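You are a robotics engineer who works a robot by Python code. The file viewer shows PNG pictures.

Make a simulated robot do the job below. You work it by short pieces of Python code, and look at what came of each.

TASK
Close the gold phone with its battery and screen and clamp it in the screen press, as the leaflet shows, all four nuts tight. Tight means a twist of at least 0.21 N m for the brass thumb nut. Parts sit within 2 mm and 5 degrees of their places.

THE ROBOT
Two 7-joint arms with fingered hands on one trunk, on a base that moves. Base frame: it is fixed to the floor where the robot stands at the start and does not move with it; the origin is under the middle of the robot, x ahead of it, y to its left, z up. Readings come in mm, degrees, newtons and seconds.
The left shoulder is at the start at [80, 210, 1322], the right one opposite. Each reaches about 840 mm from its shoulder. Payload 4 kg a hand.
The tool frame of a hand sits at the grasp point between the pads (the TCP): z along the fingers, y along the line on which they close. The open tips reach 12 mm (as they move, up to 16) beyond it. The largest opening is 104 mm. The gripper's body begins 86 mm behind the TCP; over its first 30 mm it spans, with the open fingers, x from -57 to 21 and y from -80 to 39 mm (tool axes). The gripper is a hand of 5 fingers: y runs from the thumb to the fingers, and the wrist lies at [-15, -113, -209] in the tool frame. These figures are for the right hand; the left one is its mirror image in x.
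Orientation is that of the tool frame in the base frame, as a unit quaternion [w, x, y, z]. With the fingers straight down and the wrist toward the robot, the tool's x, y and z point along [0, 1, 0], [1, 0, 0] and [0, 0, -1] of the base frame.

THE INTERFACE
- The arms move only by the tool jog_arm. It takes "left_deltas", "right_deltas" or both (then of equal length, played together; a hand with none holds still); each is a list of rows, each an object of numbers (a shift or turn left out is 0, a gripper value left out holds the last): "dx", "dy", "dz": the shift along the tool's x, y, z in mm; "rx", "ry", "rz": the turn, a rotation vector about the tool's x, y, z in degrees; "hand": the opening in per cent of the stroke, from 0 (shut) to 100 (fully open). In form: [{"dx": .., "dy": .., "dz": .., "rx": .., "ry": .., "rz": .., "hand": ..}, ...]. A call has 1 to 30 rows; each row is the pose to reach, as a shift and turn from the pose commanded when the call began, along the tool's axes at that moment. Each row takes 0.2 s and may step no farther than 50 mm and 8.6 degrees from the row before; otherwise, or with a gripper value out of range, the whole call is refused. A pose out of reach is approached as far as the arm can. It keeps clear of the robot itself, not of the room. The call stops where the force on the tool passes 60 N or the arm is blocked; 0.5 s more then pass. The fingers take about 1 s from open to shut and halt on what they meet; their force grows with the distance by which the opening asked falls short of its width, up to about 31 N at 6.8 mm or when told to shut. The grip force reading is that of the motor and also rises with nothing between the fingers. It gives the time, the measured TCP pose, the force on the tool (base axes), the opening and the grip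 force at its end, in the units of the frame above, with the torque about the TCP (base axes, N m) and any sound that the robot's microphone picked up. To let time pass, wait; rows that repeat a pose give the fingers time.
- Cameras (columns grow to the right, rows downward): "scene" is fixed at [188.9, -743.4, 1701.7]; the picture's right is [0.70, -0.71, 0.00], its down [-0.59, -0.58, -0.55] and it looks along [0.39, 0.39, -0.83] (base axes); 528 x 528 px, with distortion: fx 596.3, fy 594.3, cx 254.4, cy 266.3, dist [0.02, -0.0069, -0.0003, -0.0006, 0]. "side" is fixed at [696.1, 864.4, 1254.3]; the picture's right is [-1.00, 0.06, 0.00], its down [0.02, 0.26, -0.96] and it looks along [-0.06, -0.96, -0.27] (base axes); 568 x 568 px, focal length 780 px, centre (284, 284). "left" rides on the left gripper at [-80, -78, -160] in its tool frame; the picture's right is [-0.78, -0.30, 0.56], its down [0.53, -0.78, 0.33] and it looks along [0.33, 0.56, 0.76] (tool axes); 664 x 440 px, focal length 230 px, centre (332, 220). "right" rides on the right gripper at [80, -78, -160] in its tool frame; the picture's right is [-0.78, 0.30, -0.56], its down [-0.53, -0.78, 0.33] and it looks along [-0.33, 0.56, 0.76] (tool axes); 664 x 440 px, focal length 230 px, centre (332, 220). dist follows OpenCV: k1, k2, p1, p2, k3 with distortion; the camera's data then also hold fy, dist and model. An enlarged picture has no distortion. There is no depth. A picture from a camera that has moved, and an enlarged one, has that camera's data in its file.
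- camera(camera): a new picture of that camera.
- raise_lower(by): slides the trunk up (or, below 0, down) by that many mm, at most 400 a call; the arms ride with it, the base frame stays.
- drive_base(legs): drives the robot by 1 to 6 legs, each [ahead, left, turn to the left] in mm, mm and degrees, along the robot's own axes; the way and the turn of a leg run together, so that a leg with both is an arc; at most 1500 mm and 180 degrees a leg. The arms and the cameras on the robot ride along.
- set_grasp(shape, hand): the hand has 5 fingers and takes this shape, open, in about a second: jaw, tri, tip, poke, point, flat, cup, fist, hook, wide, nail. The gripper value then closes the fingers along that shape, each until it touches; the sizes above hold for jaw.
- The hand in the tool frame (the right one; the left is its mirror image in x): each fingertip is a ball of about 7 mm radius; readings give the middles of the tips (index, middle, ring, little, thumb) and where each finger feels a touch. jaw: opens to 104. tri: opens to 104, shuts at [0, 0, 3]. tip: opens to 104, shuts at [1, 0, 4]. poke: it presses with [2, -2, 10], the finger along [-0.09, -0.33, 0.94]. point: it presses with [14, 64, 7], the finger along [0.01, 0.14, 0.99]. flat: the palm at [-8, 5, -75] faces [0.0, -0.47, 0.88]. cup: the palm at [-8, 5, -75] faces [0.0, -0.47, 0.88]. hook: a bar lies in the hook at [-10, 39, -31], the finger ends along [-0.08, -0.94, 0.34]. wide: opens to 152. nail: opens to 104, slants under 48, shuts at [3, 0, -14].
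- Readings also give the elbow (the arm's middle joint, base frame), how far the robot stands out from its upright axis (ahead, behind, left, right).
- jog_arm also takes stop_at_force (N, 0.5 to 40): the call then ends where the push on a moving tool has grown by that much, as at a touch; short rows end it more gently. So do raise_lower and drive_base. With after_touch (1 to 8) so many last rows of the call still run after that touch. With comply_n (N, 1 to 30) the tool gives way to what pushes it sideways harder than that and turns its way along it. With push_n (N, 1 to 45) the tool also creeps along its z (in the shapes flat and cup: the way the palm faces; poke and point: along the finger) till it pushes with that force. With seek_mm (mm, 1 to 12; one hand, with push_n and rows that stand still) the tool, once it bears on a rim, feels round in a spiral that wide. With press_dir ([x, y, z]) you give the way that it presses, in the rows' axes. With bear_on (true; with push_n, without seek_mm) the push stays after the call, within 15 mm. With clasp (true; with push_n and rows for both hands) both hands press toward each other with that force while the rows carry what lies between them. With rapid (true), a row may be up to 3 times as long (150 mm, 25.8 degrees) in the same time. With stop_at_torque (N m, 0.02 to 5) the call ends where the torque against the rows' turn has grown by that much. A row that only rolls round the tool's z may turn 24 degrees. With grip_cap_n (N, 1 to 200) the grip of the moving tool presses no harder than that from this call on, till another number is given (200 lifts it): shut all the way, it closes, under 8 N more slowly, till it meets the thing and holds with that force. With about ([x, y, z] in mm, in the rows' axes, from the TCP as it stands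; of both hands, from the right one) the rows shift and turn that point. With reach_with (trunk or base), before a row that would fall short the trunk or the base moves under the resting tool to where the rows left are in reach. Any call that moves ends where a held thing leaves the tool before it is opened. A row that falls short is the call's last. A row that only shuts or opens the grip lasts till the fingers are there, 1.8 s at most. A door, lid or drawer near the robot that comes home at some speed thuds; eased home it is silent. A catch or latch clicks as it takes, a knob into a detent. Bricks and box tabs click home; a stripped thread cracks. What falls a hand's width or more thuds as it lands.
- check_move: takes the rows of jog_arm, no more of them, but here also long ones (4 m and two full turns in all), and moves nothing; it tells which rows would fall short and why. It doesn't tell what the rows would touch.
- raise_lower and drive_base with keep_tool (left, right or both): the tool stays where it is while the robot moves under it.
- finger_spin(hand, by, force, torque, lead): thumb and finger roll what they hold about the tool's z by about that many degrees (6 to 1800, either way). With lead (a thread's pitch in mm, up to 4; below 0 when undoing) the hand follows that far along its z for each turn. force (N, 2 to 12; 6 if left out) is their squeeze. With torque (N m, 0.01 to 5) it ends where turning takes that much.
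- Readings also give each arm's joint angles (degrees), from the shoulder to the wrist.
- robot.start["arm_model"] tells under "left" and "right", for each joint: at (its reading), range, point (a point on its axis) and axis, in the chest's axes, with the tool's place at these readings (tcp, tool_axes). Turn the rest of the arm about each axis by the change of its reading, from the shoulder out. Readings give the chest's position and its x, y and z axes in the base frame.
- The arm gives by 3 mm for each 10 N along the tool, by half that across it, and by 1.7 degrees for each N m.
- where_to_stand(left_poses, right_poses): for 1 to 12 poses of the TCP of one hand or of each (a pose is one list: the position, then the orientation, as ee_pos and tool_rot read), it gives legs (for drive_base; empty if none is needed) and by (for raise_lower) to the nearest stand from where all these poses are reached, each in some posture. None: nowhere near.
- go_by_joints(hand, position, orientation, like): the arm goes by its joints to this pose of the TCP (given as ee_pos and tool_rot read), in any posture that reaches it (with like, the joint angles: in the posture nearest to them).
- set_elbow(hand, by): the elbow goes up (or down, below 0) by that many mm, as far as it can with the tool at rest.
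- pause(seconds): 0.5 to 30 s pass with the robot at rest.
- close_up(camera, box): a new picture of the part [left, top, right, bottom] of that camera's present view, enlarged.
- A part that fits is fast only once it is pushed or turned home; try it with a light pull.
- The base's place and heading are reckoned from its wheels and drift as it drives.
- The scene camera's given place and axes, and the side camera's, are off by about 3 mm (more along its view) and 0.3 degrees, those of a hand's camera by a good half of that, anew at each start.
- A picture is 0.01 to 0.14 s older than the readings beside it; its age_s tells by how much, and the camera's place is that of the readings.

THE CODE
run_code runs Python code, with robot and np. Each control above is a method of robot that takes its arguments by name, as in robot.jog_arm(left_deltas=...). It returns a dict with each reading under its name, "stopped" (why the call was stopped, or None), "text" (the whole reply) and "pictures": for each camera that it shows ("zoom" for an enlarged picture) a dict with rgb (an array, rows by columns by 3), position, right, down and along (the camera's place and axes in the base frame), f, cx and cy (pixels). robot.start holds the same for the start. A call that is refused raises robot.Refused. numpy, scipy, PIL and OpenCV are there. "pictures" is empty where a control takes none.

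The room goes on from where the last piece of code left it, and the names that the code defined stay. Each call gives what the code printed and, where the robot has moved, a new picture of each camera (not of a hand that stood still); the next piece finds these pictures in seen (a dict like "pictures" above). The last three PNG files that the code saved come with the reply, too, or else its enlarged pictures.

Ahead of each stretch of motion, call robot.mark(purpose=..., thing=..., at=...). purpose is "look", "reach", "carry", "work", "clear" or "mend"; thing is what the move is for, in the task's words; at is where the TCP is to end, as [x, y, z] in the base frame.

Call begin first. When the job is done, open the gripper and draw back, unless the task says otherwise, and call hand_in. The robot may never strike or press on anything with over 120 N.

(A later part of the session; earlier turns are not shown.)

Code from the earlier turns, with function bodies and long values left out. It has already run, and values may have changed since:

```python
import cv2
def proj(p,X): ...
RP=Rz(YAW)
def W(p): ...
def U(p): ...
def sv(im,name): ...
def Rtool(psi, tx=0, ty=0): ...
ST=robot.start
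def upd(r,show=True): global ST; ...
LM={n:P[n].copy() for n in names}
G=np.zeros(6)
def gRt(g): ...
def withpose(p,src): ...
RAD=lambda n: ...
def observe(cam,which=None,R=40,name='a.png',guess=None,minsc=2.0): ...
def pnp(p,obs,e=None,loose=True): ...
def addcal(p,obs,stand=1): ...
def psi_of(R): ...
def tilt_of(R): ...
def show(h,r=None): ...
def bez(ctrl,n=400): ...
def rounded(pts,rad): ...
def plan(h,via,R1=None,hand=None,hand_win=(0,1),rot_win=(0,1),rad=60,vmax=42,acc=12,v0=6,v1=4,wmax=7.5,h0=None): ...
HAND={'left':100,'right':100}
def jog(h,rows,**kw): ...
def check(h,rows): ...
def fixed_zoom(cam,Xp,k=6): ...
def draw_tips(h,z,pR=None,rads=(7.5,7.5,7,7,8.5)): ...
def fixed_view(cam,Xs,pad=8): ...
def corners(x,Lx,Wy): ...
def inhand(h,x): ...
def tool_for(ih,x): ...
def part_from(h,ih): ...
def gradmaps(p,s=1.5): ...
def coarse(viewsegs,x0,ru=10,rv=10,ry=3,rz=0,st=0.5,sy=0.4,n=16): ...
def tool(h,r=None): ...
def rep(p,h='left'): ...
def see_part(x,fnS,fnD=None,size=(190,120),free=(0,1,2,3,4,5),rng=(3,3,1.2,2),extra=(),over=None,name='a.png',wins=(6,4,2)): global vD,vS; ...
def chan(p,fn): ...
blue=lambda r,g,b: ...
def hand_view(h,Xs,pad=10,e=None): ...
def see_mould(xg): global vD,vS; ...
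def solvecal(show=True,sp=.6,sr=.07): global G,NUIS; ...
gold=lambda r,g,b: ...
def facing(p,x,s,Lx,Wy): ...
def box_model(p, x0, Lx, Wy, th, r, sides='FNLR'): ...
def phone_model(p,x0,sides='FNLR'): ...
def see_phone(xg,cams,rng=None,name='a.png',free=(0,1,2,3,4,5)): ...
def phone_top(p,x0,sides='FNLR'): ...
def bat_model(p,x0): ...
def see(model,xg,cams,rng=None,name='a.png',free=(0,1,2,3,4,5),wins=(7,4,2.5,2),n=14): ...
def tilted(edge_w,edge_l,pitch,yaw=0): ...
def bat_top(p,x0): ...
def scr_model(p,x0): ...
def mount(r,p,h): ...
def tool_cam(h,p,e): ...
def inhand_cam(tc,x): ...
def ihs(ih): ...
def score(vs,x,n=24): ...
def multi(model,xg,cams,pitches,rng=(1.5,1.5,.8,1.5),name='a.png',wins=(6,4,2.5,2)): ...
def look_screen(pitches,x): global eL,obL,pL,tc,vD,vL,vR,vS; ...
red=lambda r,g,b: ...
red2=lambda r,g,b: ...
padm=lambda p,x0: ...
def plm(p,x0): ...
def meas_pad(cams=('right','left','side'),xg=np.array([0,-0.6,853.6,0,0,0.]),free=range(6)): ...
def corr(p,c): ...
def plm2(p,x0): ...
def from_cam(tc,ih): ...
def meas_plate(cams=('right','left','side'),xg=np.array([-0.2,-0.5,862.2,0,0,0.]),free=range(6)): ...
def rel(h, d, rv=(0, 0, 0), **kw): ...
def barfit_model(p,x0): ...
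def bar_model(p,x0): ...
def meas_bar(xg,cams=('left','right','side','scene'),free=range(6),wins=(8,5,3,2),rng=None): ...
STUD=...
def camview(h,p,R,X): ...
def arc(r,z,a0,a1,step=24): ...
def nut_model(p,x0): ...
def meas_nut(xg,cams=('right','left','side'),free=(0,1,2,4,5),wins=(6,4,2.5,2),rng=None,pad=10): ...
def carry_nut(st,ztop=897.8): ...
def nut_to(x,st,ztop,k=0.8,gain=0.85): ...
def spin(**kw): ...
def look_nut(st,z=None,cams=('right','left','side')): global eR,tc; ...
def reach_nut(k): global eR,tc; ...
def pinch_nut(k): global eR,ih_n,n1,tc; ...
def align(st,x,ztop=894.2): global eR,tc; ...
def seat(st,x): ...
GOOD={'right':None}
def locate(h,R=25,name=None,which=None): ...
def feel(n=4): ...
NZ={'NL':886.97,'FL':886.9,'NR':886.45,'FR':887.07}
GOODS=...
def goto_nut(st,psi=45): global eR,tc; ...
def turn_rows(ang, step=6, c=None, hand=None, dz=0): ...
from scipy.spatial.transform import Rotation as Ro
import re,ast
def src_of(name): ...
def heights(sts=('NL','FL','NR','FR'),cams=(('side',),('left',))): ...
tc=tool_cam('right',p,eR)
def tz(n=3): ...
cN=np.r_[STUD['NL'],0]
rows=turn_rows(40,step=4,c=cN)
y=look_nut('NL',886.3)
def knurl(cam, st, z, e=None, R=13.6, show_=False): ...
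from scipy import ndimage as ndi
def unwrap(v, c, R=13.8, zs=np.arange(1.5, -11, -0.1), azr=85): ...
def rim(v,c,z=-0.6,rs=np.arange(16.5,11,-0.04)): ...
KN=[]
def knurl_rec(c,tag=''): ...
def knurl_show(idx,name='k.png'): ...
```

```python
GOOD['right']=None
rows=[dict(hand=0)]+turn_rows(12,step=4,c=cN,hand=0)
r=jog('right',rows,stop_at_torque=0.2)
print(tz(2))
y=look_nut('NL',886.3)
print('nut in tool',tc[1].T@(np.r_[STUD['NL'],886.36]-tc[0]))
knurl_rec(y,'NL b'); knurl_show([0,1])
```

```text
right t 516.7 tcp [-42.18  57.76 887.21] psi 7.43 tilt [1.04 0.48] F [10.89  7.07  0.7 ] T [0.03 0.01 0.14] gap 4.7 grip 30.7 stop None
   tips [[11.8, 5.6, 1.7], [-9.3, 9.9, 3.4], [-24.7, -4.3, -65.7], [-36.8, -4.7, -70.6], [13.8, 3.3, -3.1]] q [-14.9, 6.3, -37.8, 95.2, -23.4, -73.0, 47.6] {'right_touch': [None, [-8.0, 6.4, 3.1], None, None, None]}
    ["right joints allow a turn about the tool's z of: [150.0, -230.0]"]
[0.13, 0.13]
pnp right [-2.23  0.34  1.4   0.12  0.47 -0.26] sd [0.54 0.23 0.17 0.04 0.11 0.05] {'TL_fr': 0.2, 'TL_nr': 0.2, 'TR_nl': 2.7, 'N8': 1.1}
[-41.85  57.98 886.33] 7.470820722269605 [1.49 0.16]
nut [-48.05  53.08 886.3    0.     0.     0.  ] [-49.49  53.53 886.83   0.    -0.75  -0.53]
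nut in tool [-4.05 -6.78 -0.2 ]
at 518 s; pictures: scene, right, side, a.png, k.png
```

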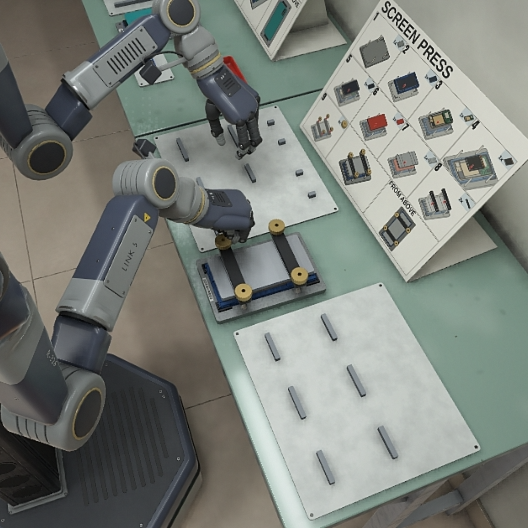

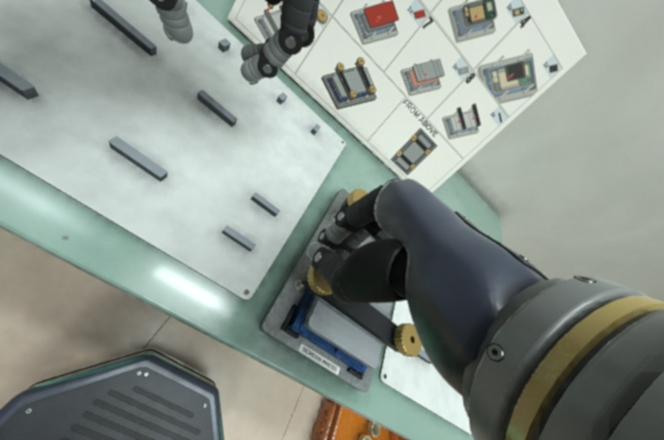

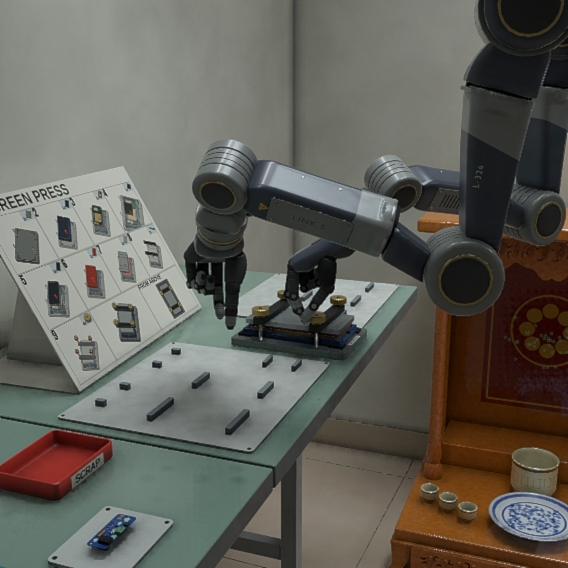

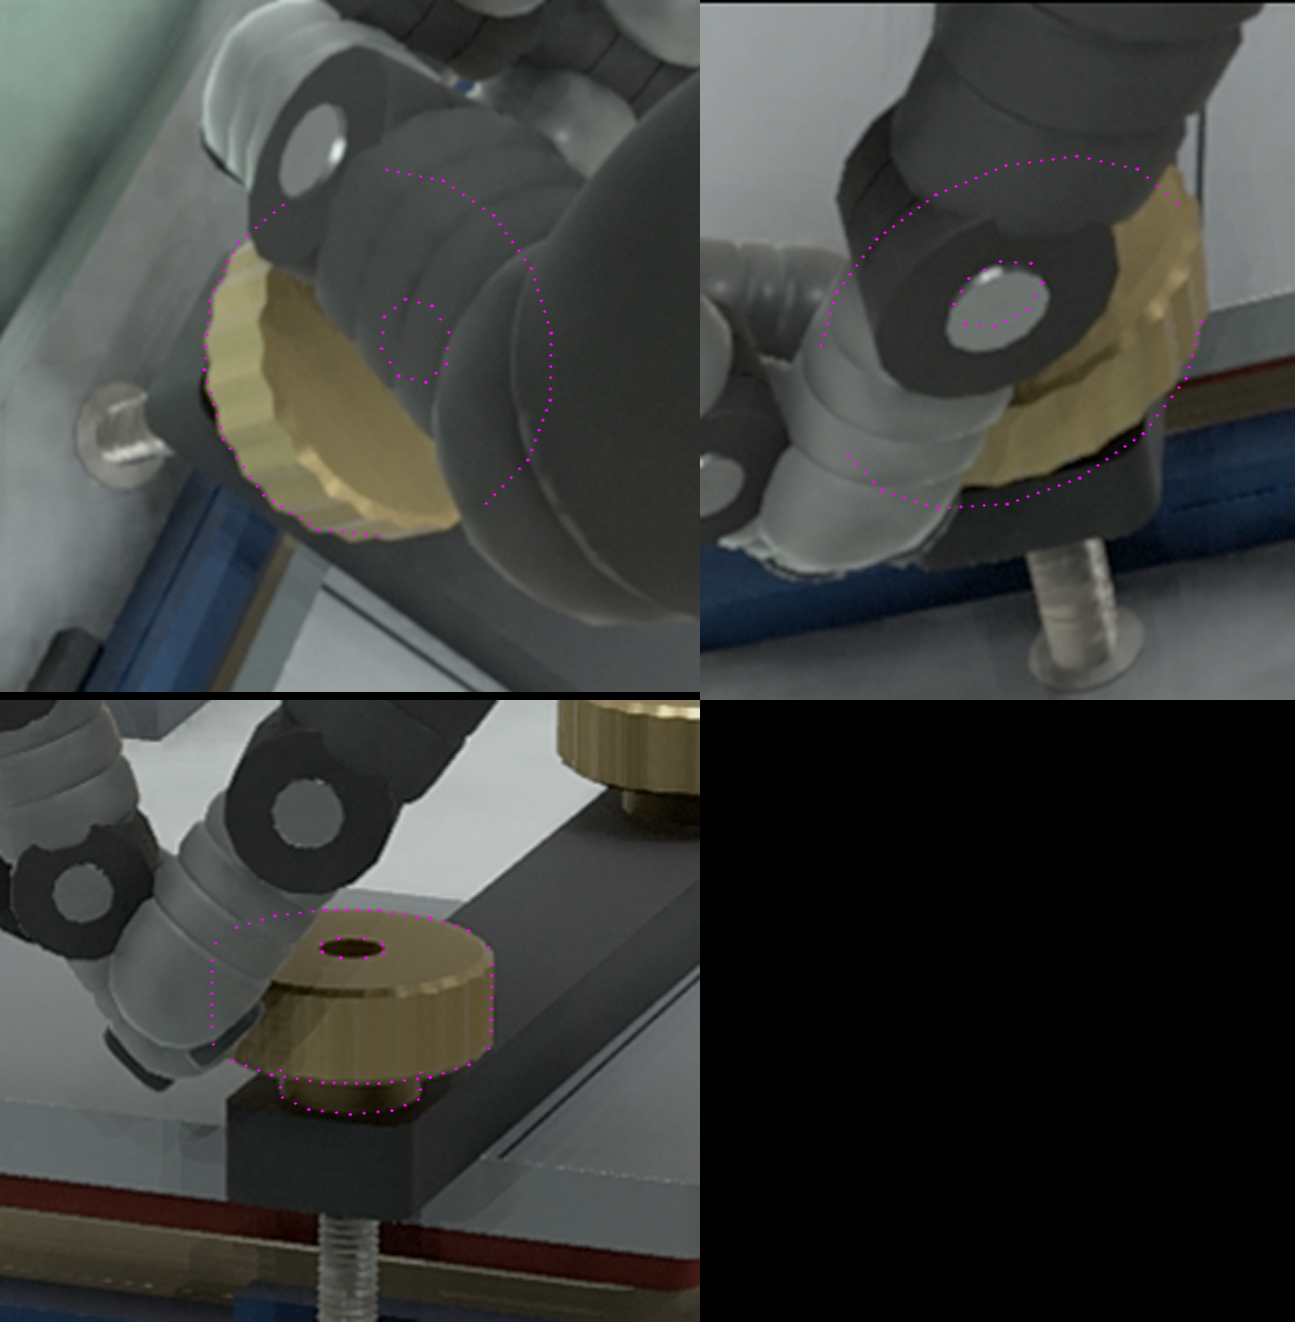

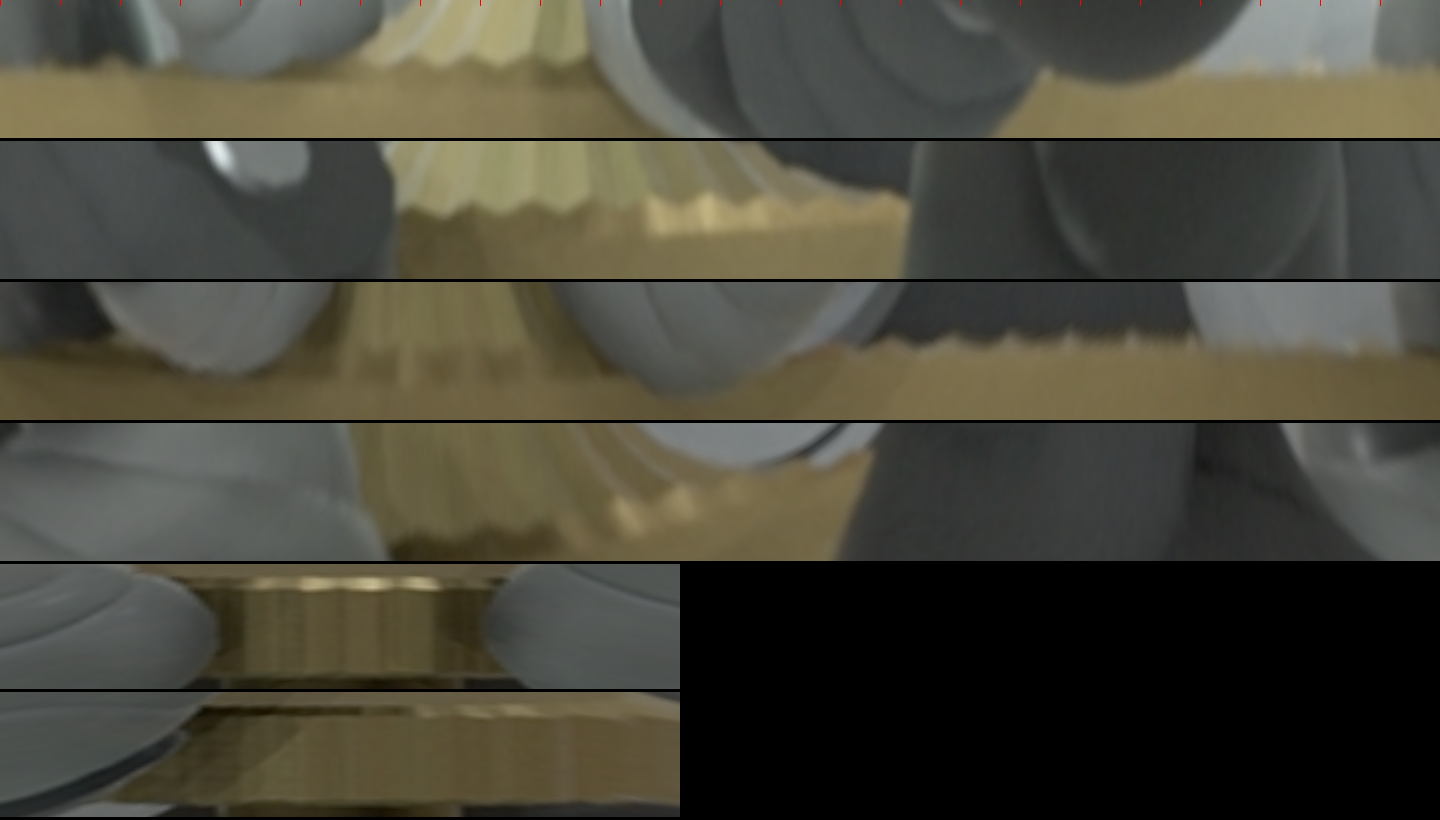

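```python
def cmd_off():
    qq=ST['right_tool_rot']; Rb_=Ro.from_quat([qq[1],qq[2],qq[3],qq[0]]).as_matrix(); pb_=np.array(ST['right_ee_pos']); tp=np.array(ST['right_fingertips']); es=[]
    for d_ in [(0,0,0),(0.3,0.2,0.1),(-0.4,0.5,-0.3),(0.6,-0.3,-0.6),(-0.2,-0.7,0.4)]:
        t_=robot.check_move(right_deltas=[dict(dx=d_[0],dy=d_[1],dz=d_[2])])['text']
        T_=np.array(ast.literal_eval(t_.split('(base frame): ')[1].split('\n')[0]))
        es.append((T_-(pb_+(tp+np.array(d_))@Rb_.T))[[0,1,4]].mean(0))
    return Rb_.T@np.mean(es,0)
co=cmd_off(); print('commanded minus measured, tool axes',co)
p0,R0=tool('right'); cop=R0@co; print(cop)
robot.mark(purpose='mend',thing='brass thumb nut',at=rep(np.r_[-38,60,908],'right'))
fd=np.array([0.84,0.54,0]); up=np.array([0,0,1.])
base=-cop
rows=[rel('right',base*0.7+up*0.3),rel('right',base+fd*3+up*1.5),rel('right',base+fd*5+up*6),rel('right',base+fd*5+up*13),rel('right',base+fd*4+up*19,hand=15),rel('right',base+fd*2+up*22,hand=37)]
r=jog('right',rows)
```

```text
commanded minus measured, tool axes [-2.28 -6.22  3.  ]
[-5.81 -3.04 -3.15]
right t 518.9 tcp [-30.01  57.96 893.01] psi 7.02 tilt [1.19 0.27] F [8.72 1.09 1.6 ] T [ 0.03 -0.06  0.03] gap 0.0 grip 31.0 stop stopped in row 4 (right hand): the held thing left the tool; the commanded pose is now the measured one
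   tips [[9.2, 7.1, 4.3], [-9.6, -2.4, -0.8], [-24.7, -4.3, -65.7], [-36.8, -4.7, -70.6], [11.5, 4.5, -2.2]] q [-15.3, 9.0, -37.6, 93.8, -22.3, -74.1, 47.8] {'right_touch': [None, [-5.3, -6.5, 6.3], None, None, None]}
    ["right joints allow a turn about the tool's z of: [150.0, -220.0]", 'stopped in row 4 (right hand): the held thing left the tool; the commanded pose is now the measured one']
at 519 s; pictures: scene, right, side
```

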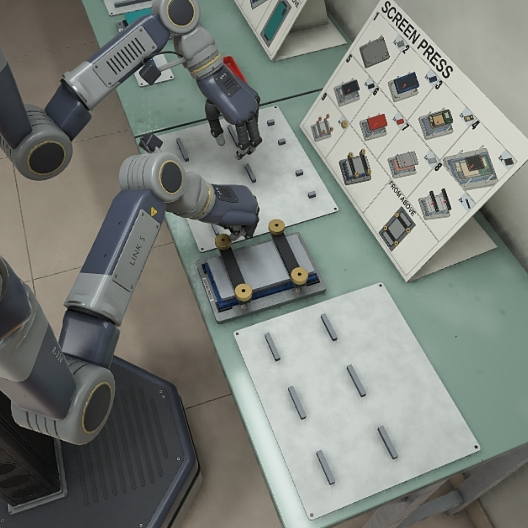

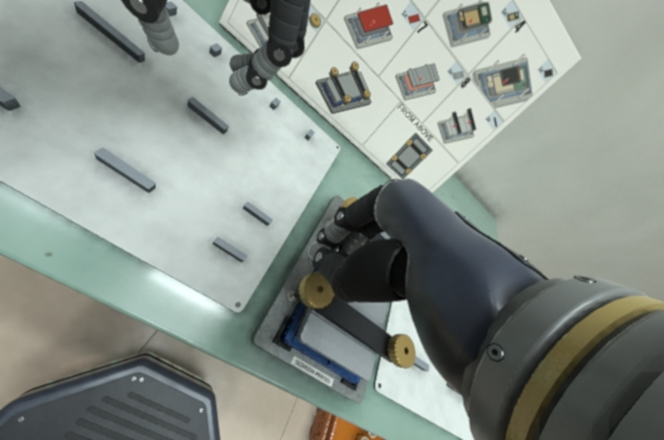

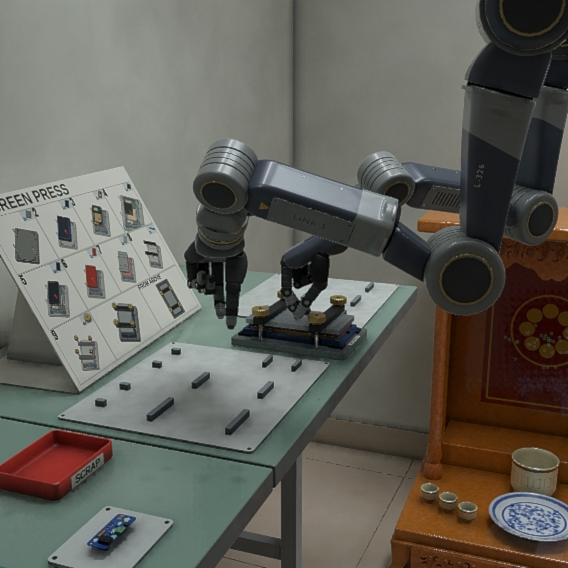

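```python
rows=[rel('right',np.array([1,0,4.])),rel('right',np.array([1,0,10.])),rel('right',np.array([-1,0,16.]),hand=12),rel('right',np.array([-6,-2,20.]),hand=37),rel('right',np.array([-10,-3,21.]),hand=40)]
r=jog('right',rows)
GOOD['right']=['TL_fl','TL_fr','TL_nl','TL_nr','TR_fl','TR_fr','TR_nl','TR_nr']; GOOD['left']=list(GOOD['right'])
p,obs,eR=locate('right',name='b.png'); tc=tool_cam('right',p,eR); print(tc[0], psi_of(tc[1]), tilt_of(tc[1]))
p,obs,eL=locate('left',name='c.png')
```

```text
right t 521.1 tcp [-45.1   53.98 910.31] psi 7.12 tilt [0.57 0.09] F [-0.23 -0.45 -0.4 ] T [ 0.01 -0.    0.01] gap 42.0 grip 0.0 stop None
   tips [[8.4, 27.8, 4.2], [-9.2, 27.8, 4.3], [-24.9, -7.1, -55.0], [-35.6, -8.5, -62.3], [0.3, -29.0, 3.2]] q [-15.5, 7.9, -37.8, 98.4, -22.2, -78.2, 46.3] {}
    ["right joints allow a turn about the tool's z of: [60.0, -230.0]"]
pnp right [-2.47 -0.67  0.06 -0.01  0.18 -0.12] sd [1.03 0.29 0.22 0.05 0.18 0.06] {'TL_fr': 0.0, 'TL_nr': 0.0, 'TR_nl': 0.0}
[-45.85  54.18 909.53] 7.0963525995443995 [0.71 0.01]
pnp left [ 0.5   0.29 -0.64 -0.04 -0.08  0.05] sd [0.72 0.2  0.1  0.02 0.11 0.03] {'TL_fl': 0.0, 'TL_nr': 0.0, 'TR_fl': 0.0, 'TR_fr': 0.0}
at 521 s; pictures: scene, right, side, b.png, c.png
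```

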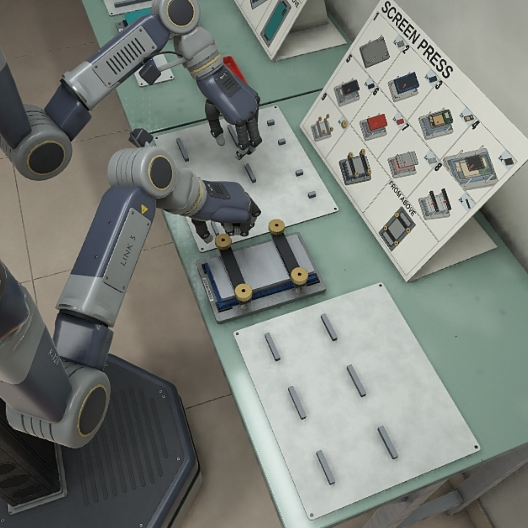

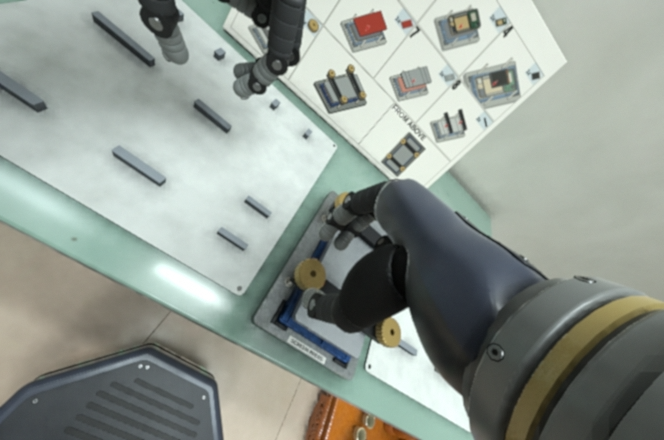

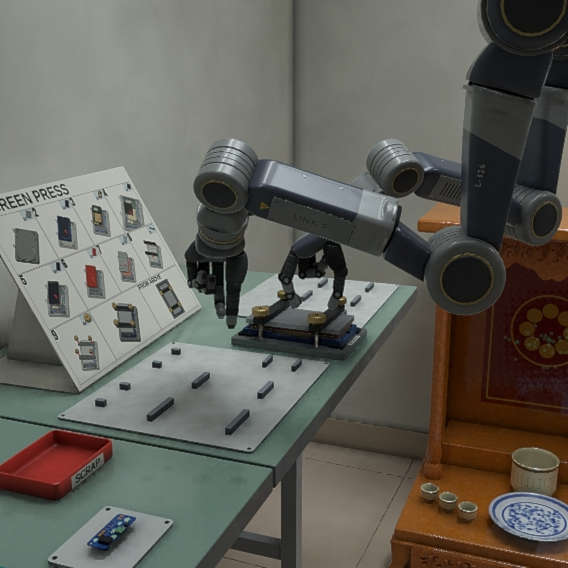

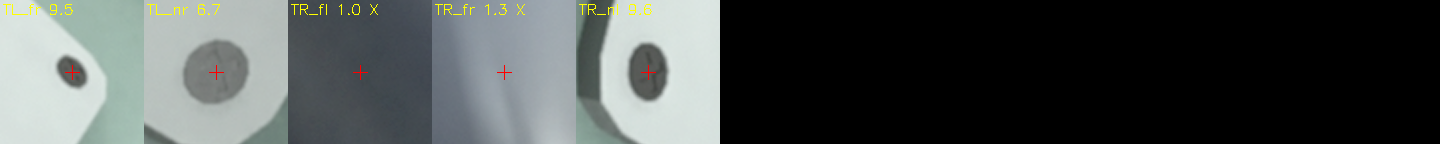

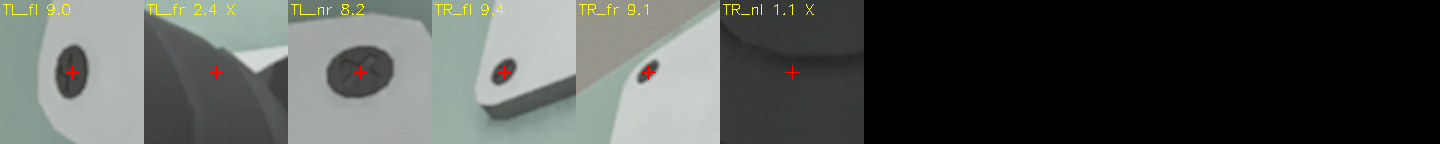

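```python
NOW={}
for st in ['FL','NR','FR','NL']:
    cams=('left','side') if st!='NL' else ('right','left','side')
    NOW[st]=meas_nut(np.r_[STUD[st]+np.array([-1,0.3]),NZ[st],0,0,0],cams=cams,free=(0,1,2),rng=(1.5,1.5,0,0.3))
v=hand_view('left',[[-95,-70,830],[95,70,890],[-95,70,830],[95,-70,890],[95,70,830]],pad=3,e=eL); sv(cv2.resize(v['rgb'],None,fx=1300/v['rgb'].shape[1],fy=1300/v['rgb'].shape[1]),'b.png')
v=fixed_view('side',[[-95,-70,830],[95,70,900],[-95,70,830],[95,-70,900],[95,70,830]],pad=5); sv(cv2.resize(v['rgb'],None,fx=1300/v['rgb'].shape[1],fy=1300/v['rgb'].shape[1]),'c.png')
```

```text
nut [ 47.01  53.32 886.47   0.     0.     0.  ] [ 46.95  53.16 886.56   0.     0.     0.  ]
nut [-49.   -52.75 886.35   0.     0.     0.  ] [-48.3  -53.36 886.53   0.     0.     0.  ]
nut [ 47.04 -52.75 886.25   0.     0.     0.  ] [ 45.48 -47.17 888.13   0.     0.     0.  ]
nut [-49.05  53.38 886.36   0.     0.     0.  ] [-49.02  52.47 886.42   0.     0.     0.  ]
at 521 s; pictures: a.png, b.png, c.png
```

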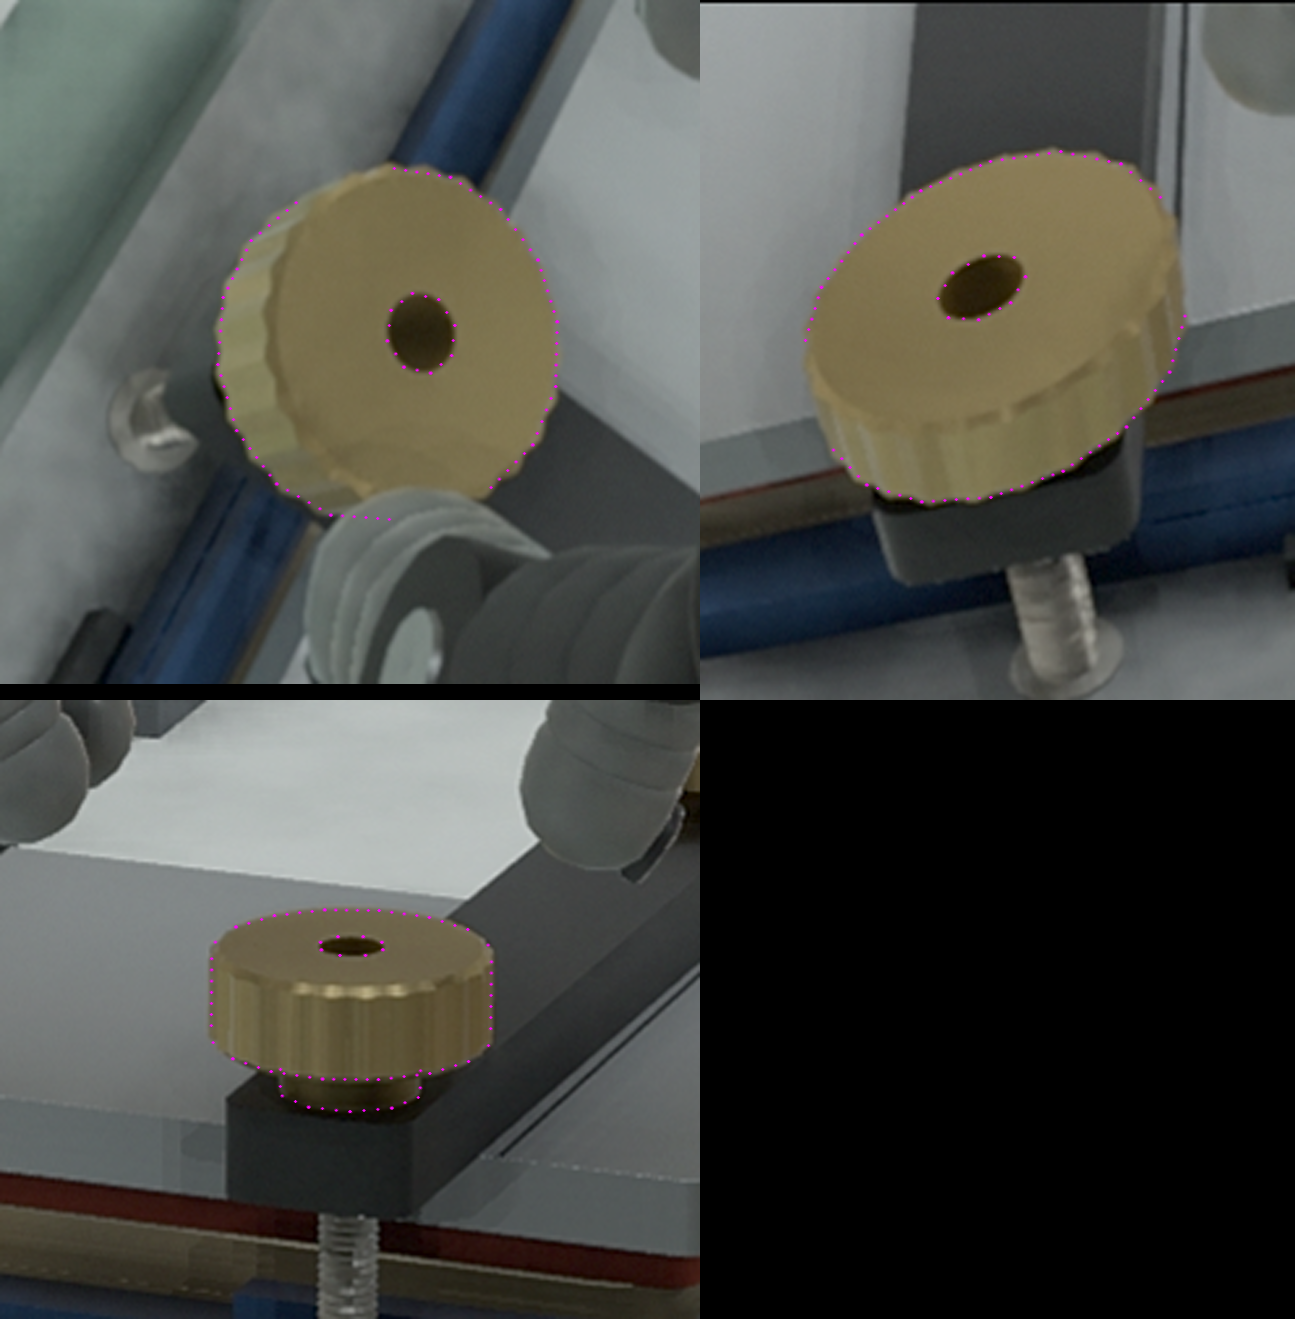

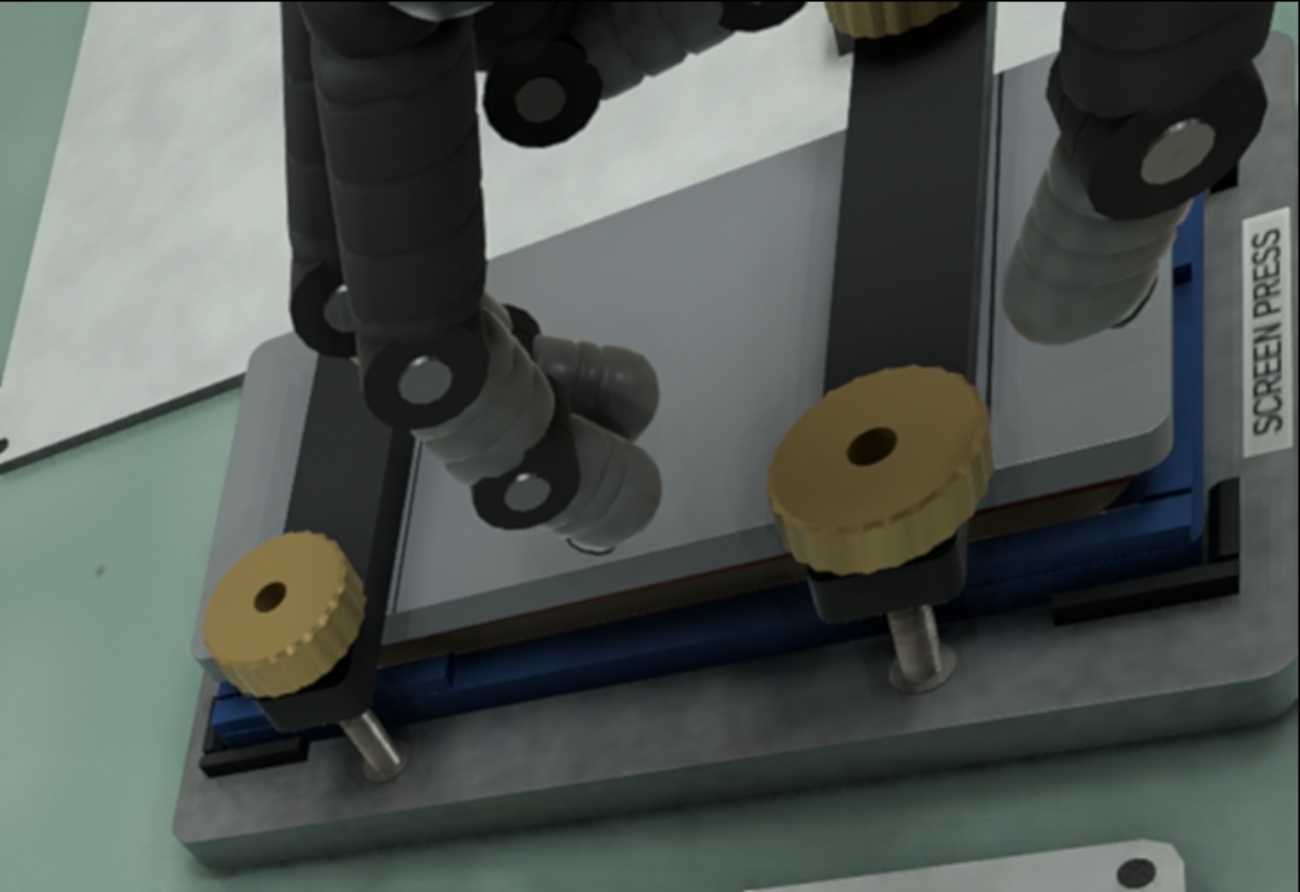

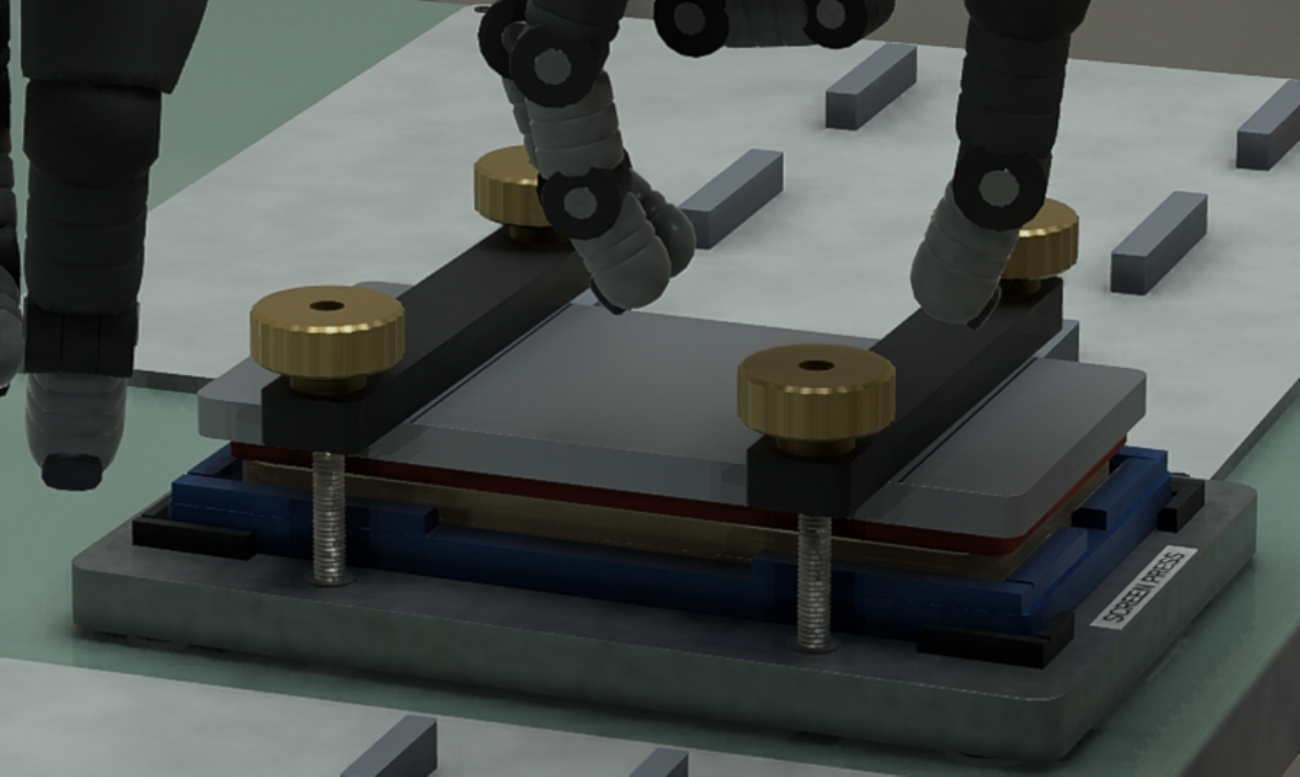

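```python
STUD0={k:np.array(v_) for k,v_ in STUD.items()}
STUD.update(NL=np.array([-49.05,52.55]),FL=np.array([46.97,53.18]),NR=np.array([-48.3,-53.5]),FR=np.array([47.74,-52.88]))
NZ.update(NL=886.4,FL=886.5,NR=886.45,FR=886.28)
NLM=dict(FR='N5',FL='N6',NL='N7',NR='N8')
for st,n in NLM.items(): LM[n]=W(np.r_[STUD[st],NZ[st]])
GOOD['right']=None; GOOD['left']=None
p,obs,eR=locate('right'); tc=tool_cam('right',p,eR); print(tc[0], psi_of(tc[1]), tilt_of(tc[1]))
NIT=np.array([0.9,1.0,0])
Rg=Rtool(45,-0.2,0)
pg=np.r_[(np.r_[STUD['NL'],0]-Rg@NIT)[:2],885.4]
robot.mark(purpose='mend',thing='brass thumb nut',at=rep(pg,'right'))
q0,_=tool('right'); off=q0-tc[0]; print('off',off)
HAND['right']=40
rows=plan('right',[np.r_[(pg+off)[:2],900],pg+off],Rg,hand=37,hand_win=(0.3,0.9),rot_win=(0,0.75),rad=4,vmax=4.5,acc=3,v0=2,v1=2,wmax=8); print(len(rows))
r=jog('right',rows)
GOOD['right']=GOODS['NL']
p,obs,eL=locate('left')
y=look_nut('NL',886.4)
print('nut in tool',tc[1].T@(y[:3]-tc[0]), 'cmd',cmd_off())
knurl_rec(y,'NL c')
```

```text
pnp right [-2.8  -0.59  0.12 -0.    0.24 -0.13] sd [0.28 0.17 0.13 0.03 0.06 0.03] {'TL_fr': 0.2, 'TL_nr': 0.1, 'TR_nl': 0.1, 'N5': 30.0, 'N7': 0.2, 'N8': 0.4}
[-45.89  54.23 909.39] 7.087277908699667 [ 0.75 -0.04]
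off [ 0.79 -0.25  0.92]
7
right t 522.9 tcp [-48.61  50.24 886.81] psi 45.21 tilt [0.17 0.32] F [-0.23 -0.89  0.1 ] T [0.02 0.03 0.02] gap 39.6 grip 0.1 stop None
   tips [[8.7, 26.6, 3.7], [-9.0, 26.7, 4.0], [-24.9, -7.1, -55.0], [-35.6, -8.5, -62.3], [-0.1, -27.1, 3.4]] q [-4.7, 2.9, -31.4, 98.0, 7.6, -63.5, -9.8] {}
    ["right joints allow a turn about the tool's z of: [110.0, -190.0]"]
pnp left [ 0.61  0.38 -0.76 -0.02 -0.09  0.05] sd [0.22 0.15 0.08 0.02 0.04 0.01] {'TL_fl': 0.1, 'TL_nr': 0.4, 'TR_fl': 0.1, 'TR_fr': 0.2, 'N6': 0.4, 'N7': 0.4, 'N8': 0.3}
pnp right [-0.47 -0.34  0.27  0.04  0.11 -0.05] sd [0.18 0.2  0.12 0.03 0.04 0.02] {'TL_fl': 0.3, 'TL_nl': 0.2, 'TL_nr': 1.2, 'N7': 0.6, 'N8': 0.0}
[-48.5   51.18 886.53] 45.0553278306588 [0.18 0.24]
nut [-49.05  52.55 886.4    0.     0.     0.  ] [-49.06  52.52 886.4    0.    -0.84  -0.19]
nut in tool [1.35 0.55 0.14] cmd [0.61 1.01 0.41]
at 523 s; pictures: scene, right, side, a.png
```

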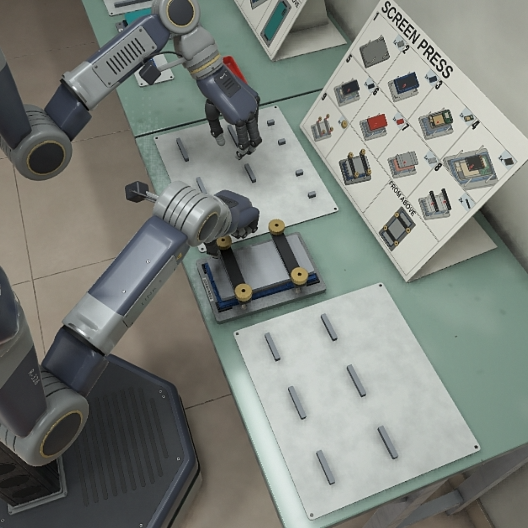

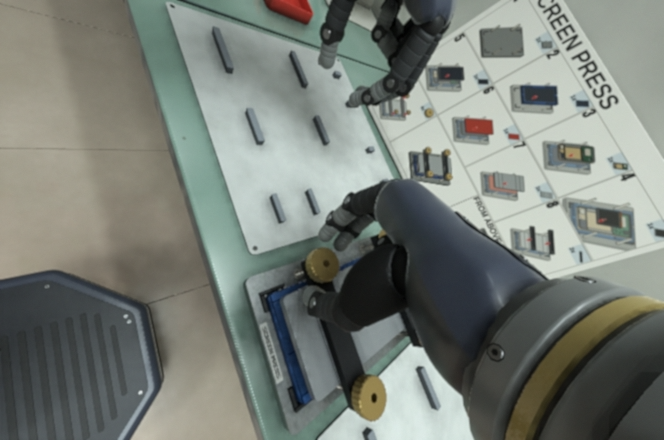

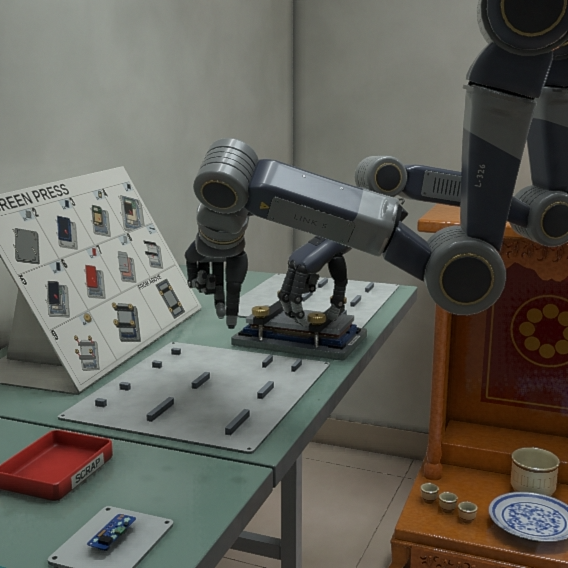

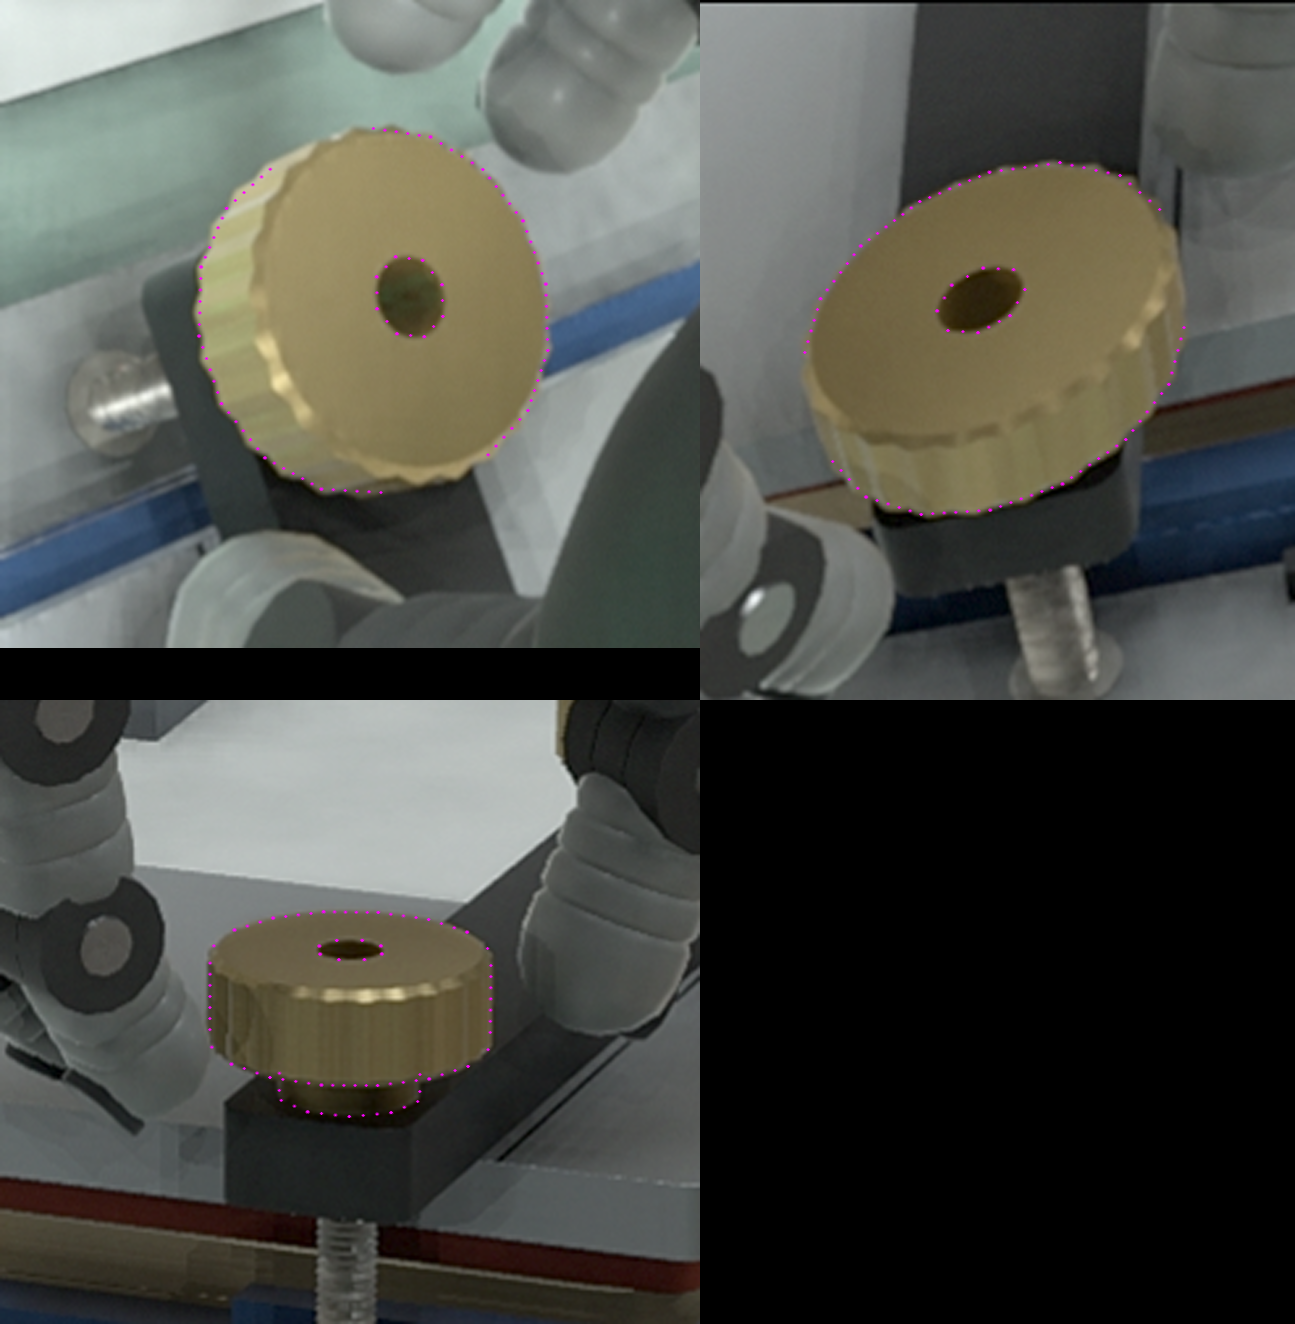

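```python
import io,contextlib
def quiet(f,*a,**k):
    with contextlib.redirect_stdout(io.StringIO()): return f(*a,**k)
def nit(st):
    global eR,tc
    p,obs,eR=quiet(locate,'right'); tc=tool_cam('right',p,eR)
    return tc[1].T@(np.r_[STUD[st],NZ[st]]-tc[0])
def line(r,st):
    n=nit(st); p0,R0=tool('right'); Rg_,t_=gRt(G); M=RP.T@Rg_
    Ft=R0.T@M@np.array(r['right_force'])
    print('t %.1f psi %.1f Tz %.2f Ftool %s gap %.1f grip %.1f nut %s'%(r['time_s'],psi_of(R0),r['right_wrist_torque'][2],Ft.round(1),r['right_finger_gap'],r['right_grasp_force'],n.round(2)),'tips',[r['right_fingertips'][i] for i in(0,1,4)],r['stopped'] or '')
    return n
def jq(rows,**kw): return quiet(jog,'right',rows,**kw)
robot.mark(purpose='work',thing='brass thumb nut',at=rep(np.r_[STUD['NL'],885.4],'right'))
r=jq([dict(dx=-0.2,dy=-1.2,dz=0.8,hand=11)],grip_cap_n=200); n=line(r,'NL')
if abs(n[0])<2.2:
    r=jq([dict(rz=4,dx=-0.3),dict(rz=8,dx=-0.6)]); n=line(r,'NL')
y=look_nut('NL',886.4); knurl_rec(y,'NL d'); knurl_show([2,3])
```

```text
t 523.6 psi 45.2 Tz 0.01 Ftool [-0.3 -0.4 -0.4] gap 22.0 grip 31.1 nut [ 1.17  1.32 -0.83] tips [[8.3, 18.4, 4.7], [-8.9, 17.9, 4.0], [0.0, -18.6, 2.3]] 
t 524.5 psi 37.1 Tz 0.09 Ftool [-0.2 -1.5 -0.5] gap 17.2 grip 28.5 nut [ 2.53  1.71 -1.39] tips [[8.7, 17.0, 3.4], [-10.1, 15.7, 3.0], [-2.4, -16.0, 2.1]] 
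pnp right [-0.29 -1.    0.53 -0.17  0.11 -0.04] sd [0.53 0.66 0.37 0.2  0.14 0.06] {'TL_nr': 0.0, 'N7': 0.0, 'N8': 0.0}
[-48.87  49.51 884.99] 37.0076829132836 [0.54 0.24]
nut [-49.05  52.55 886.4    0.     0.     0.  ] [-49.16  52.74 886.49   0.    -0.88  -0.12]
at 524 s; pictures: scene, right, side, a.png, k.png
```

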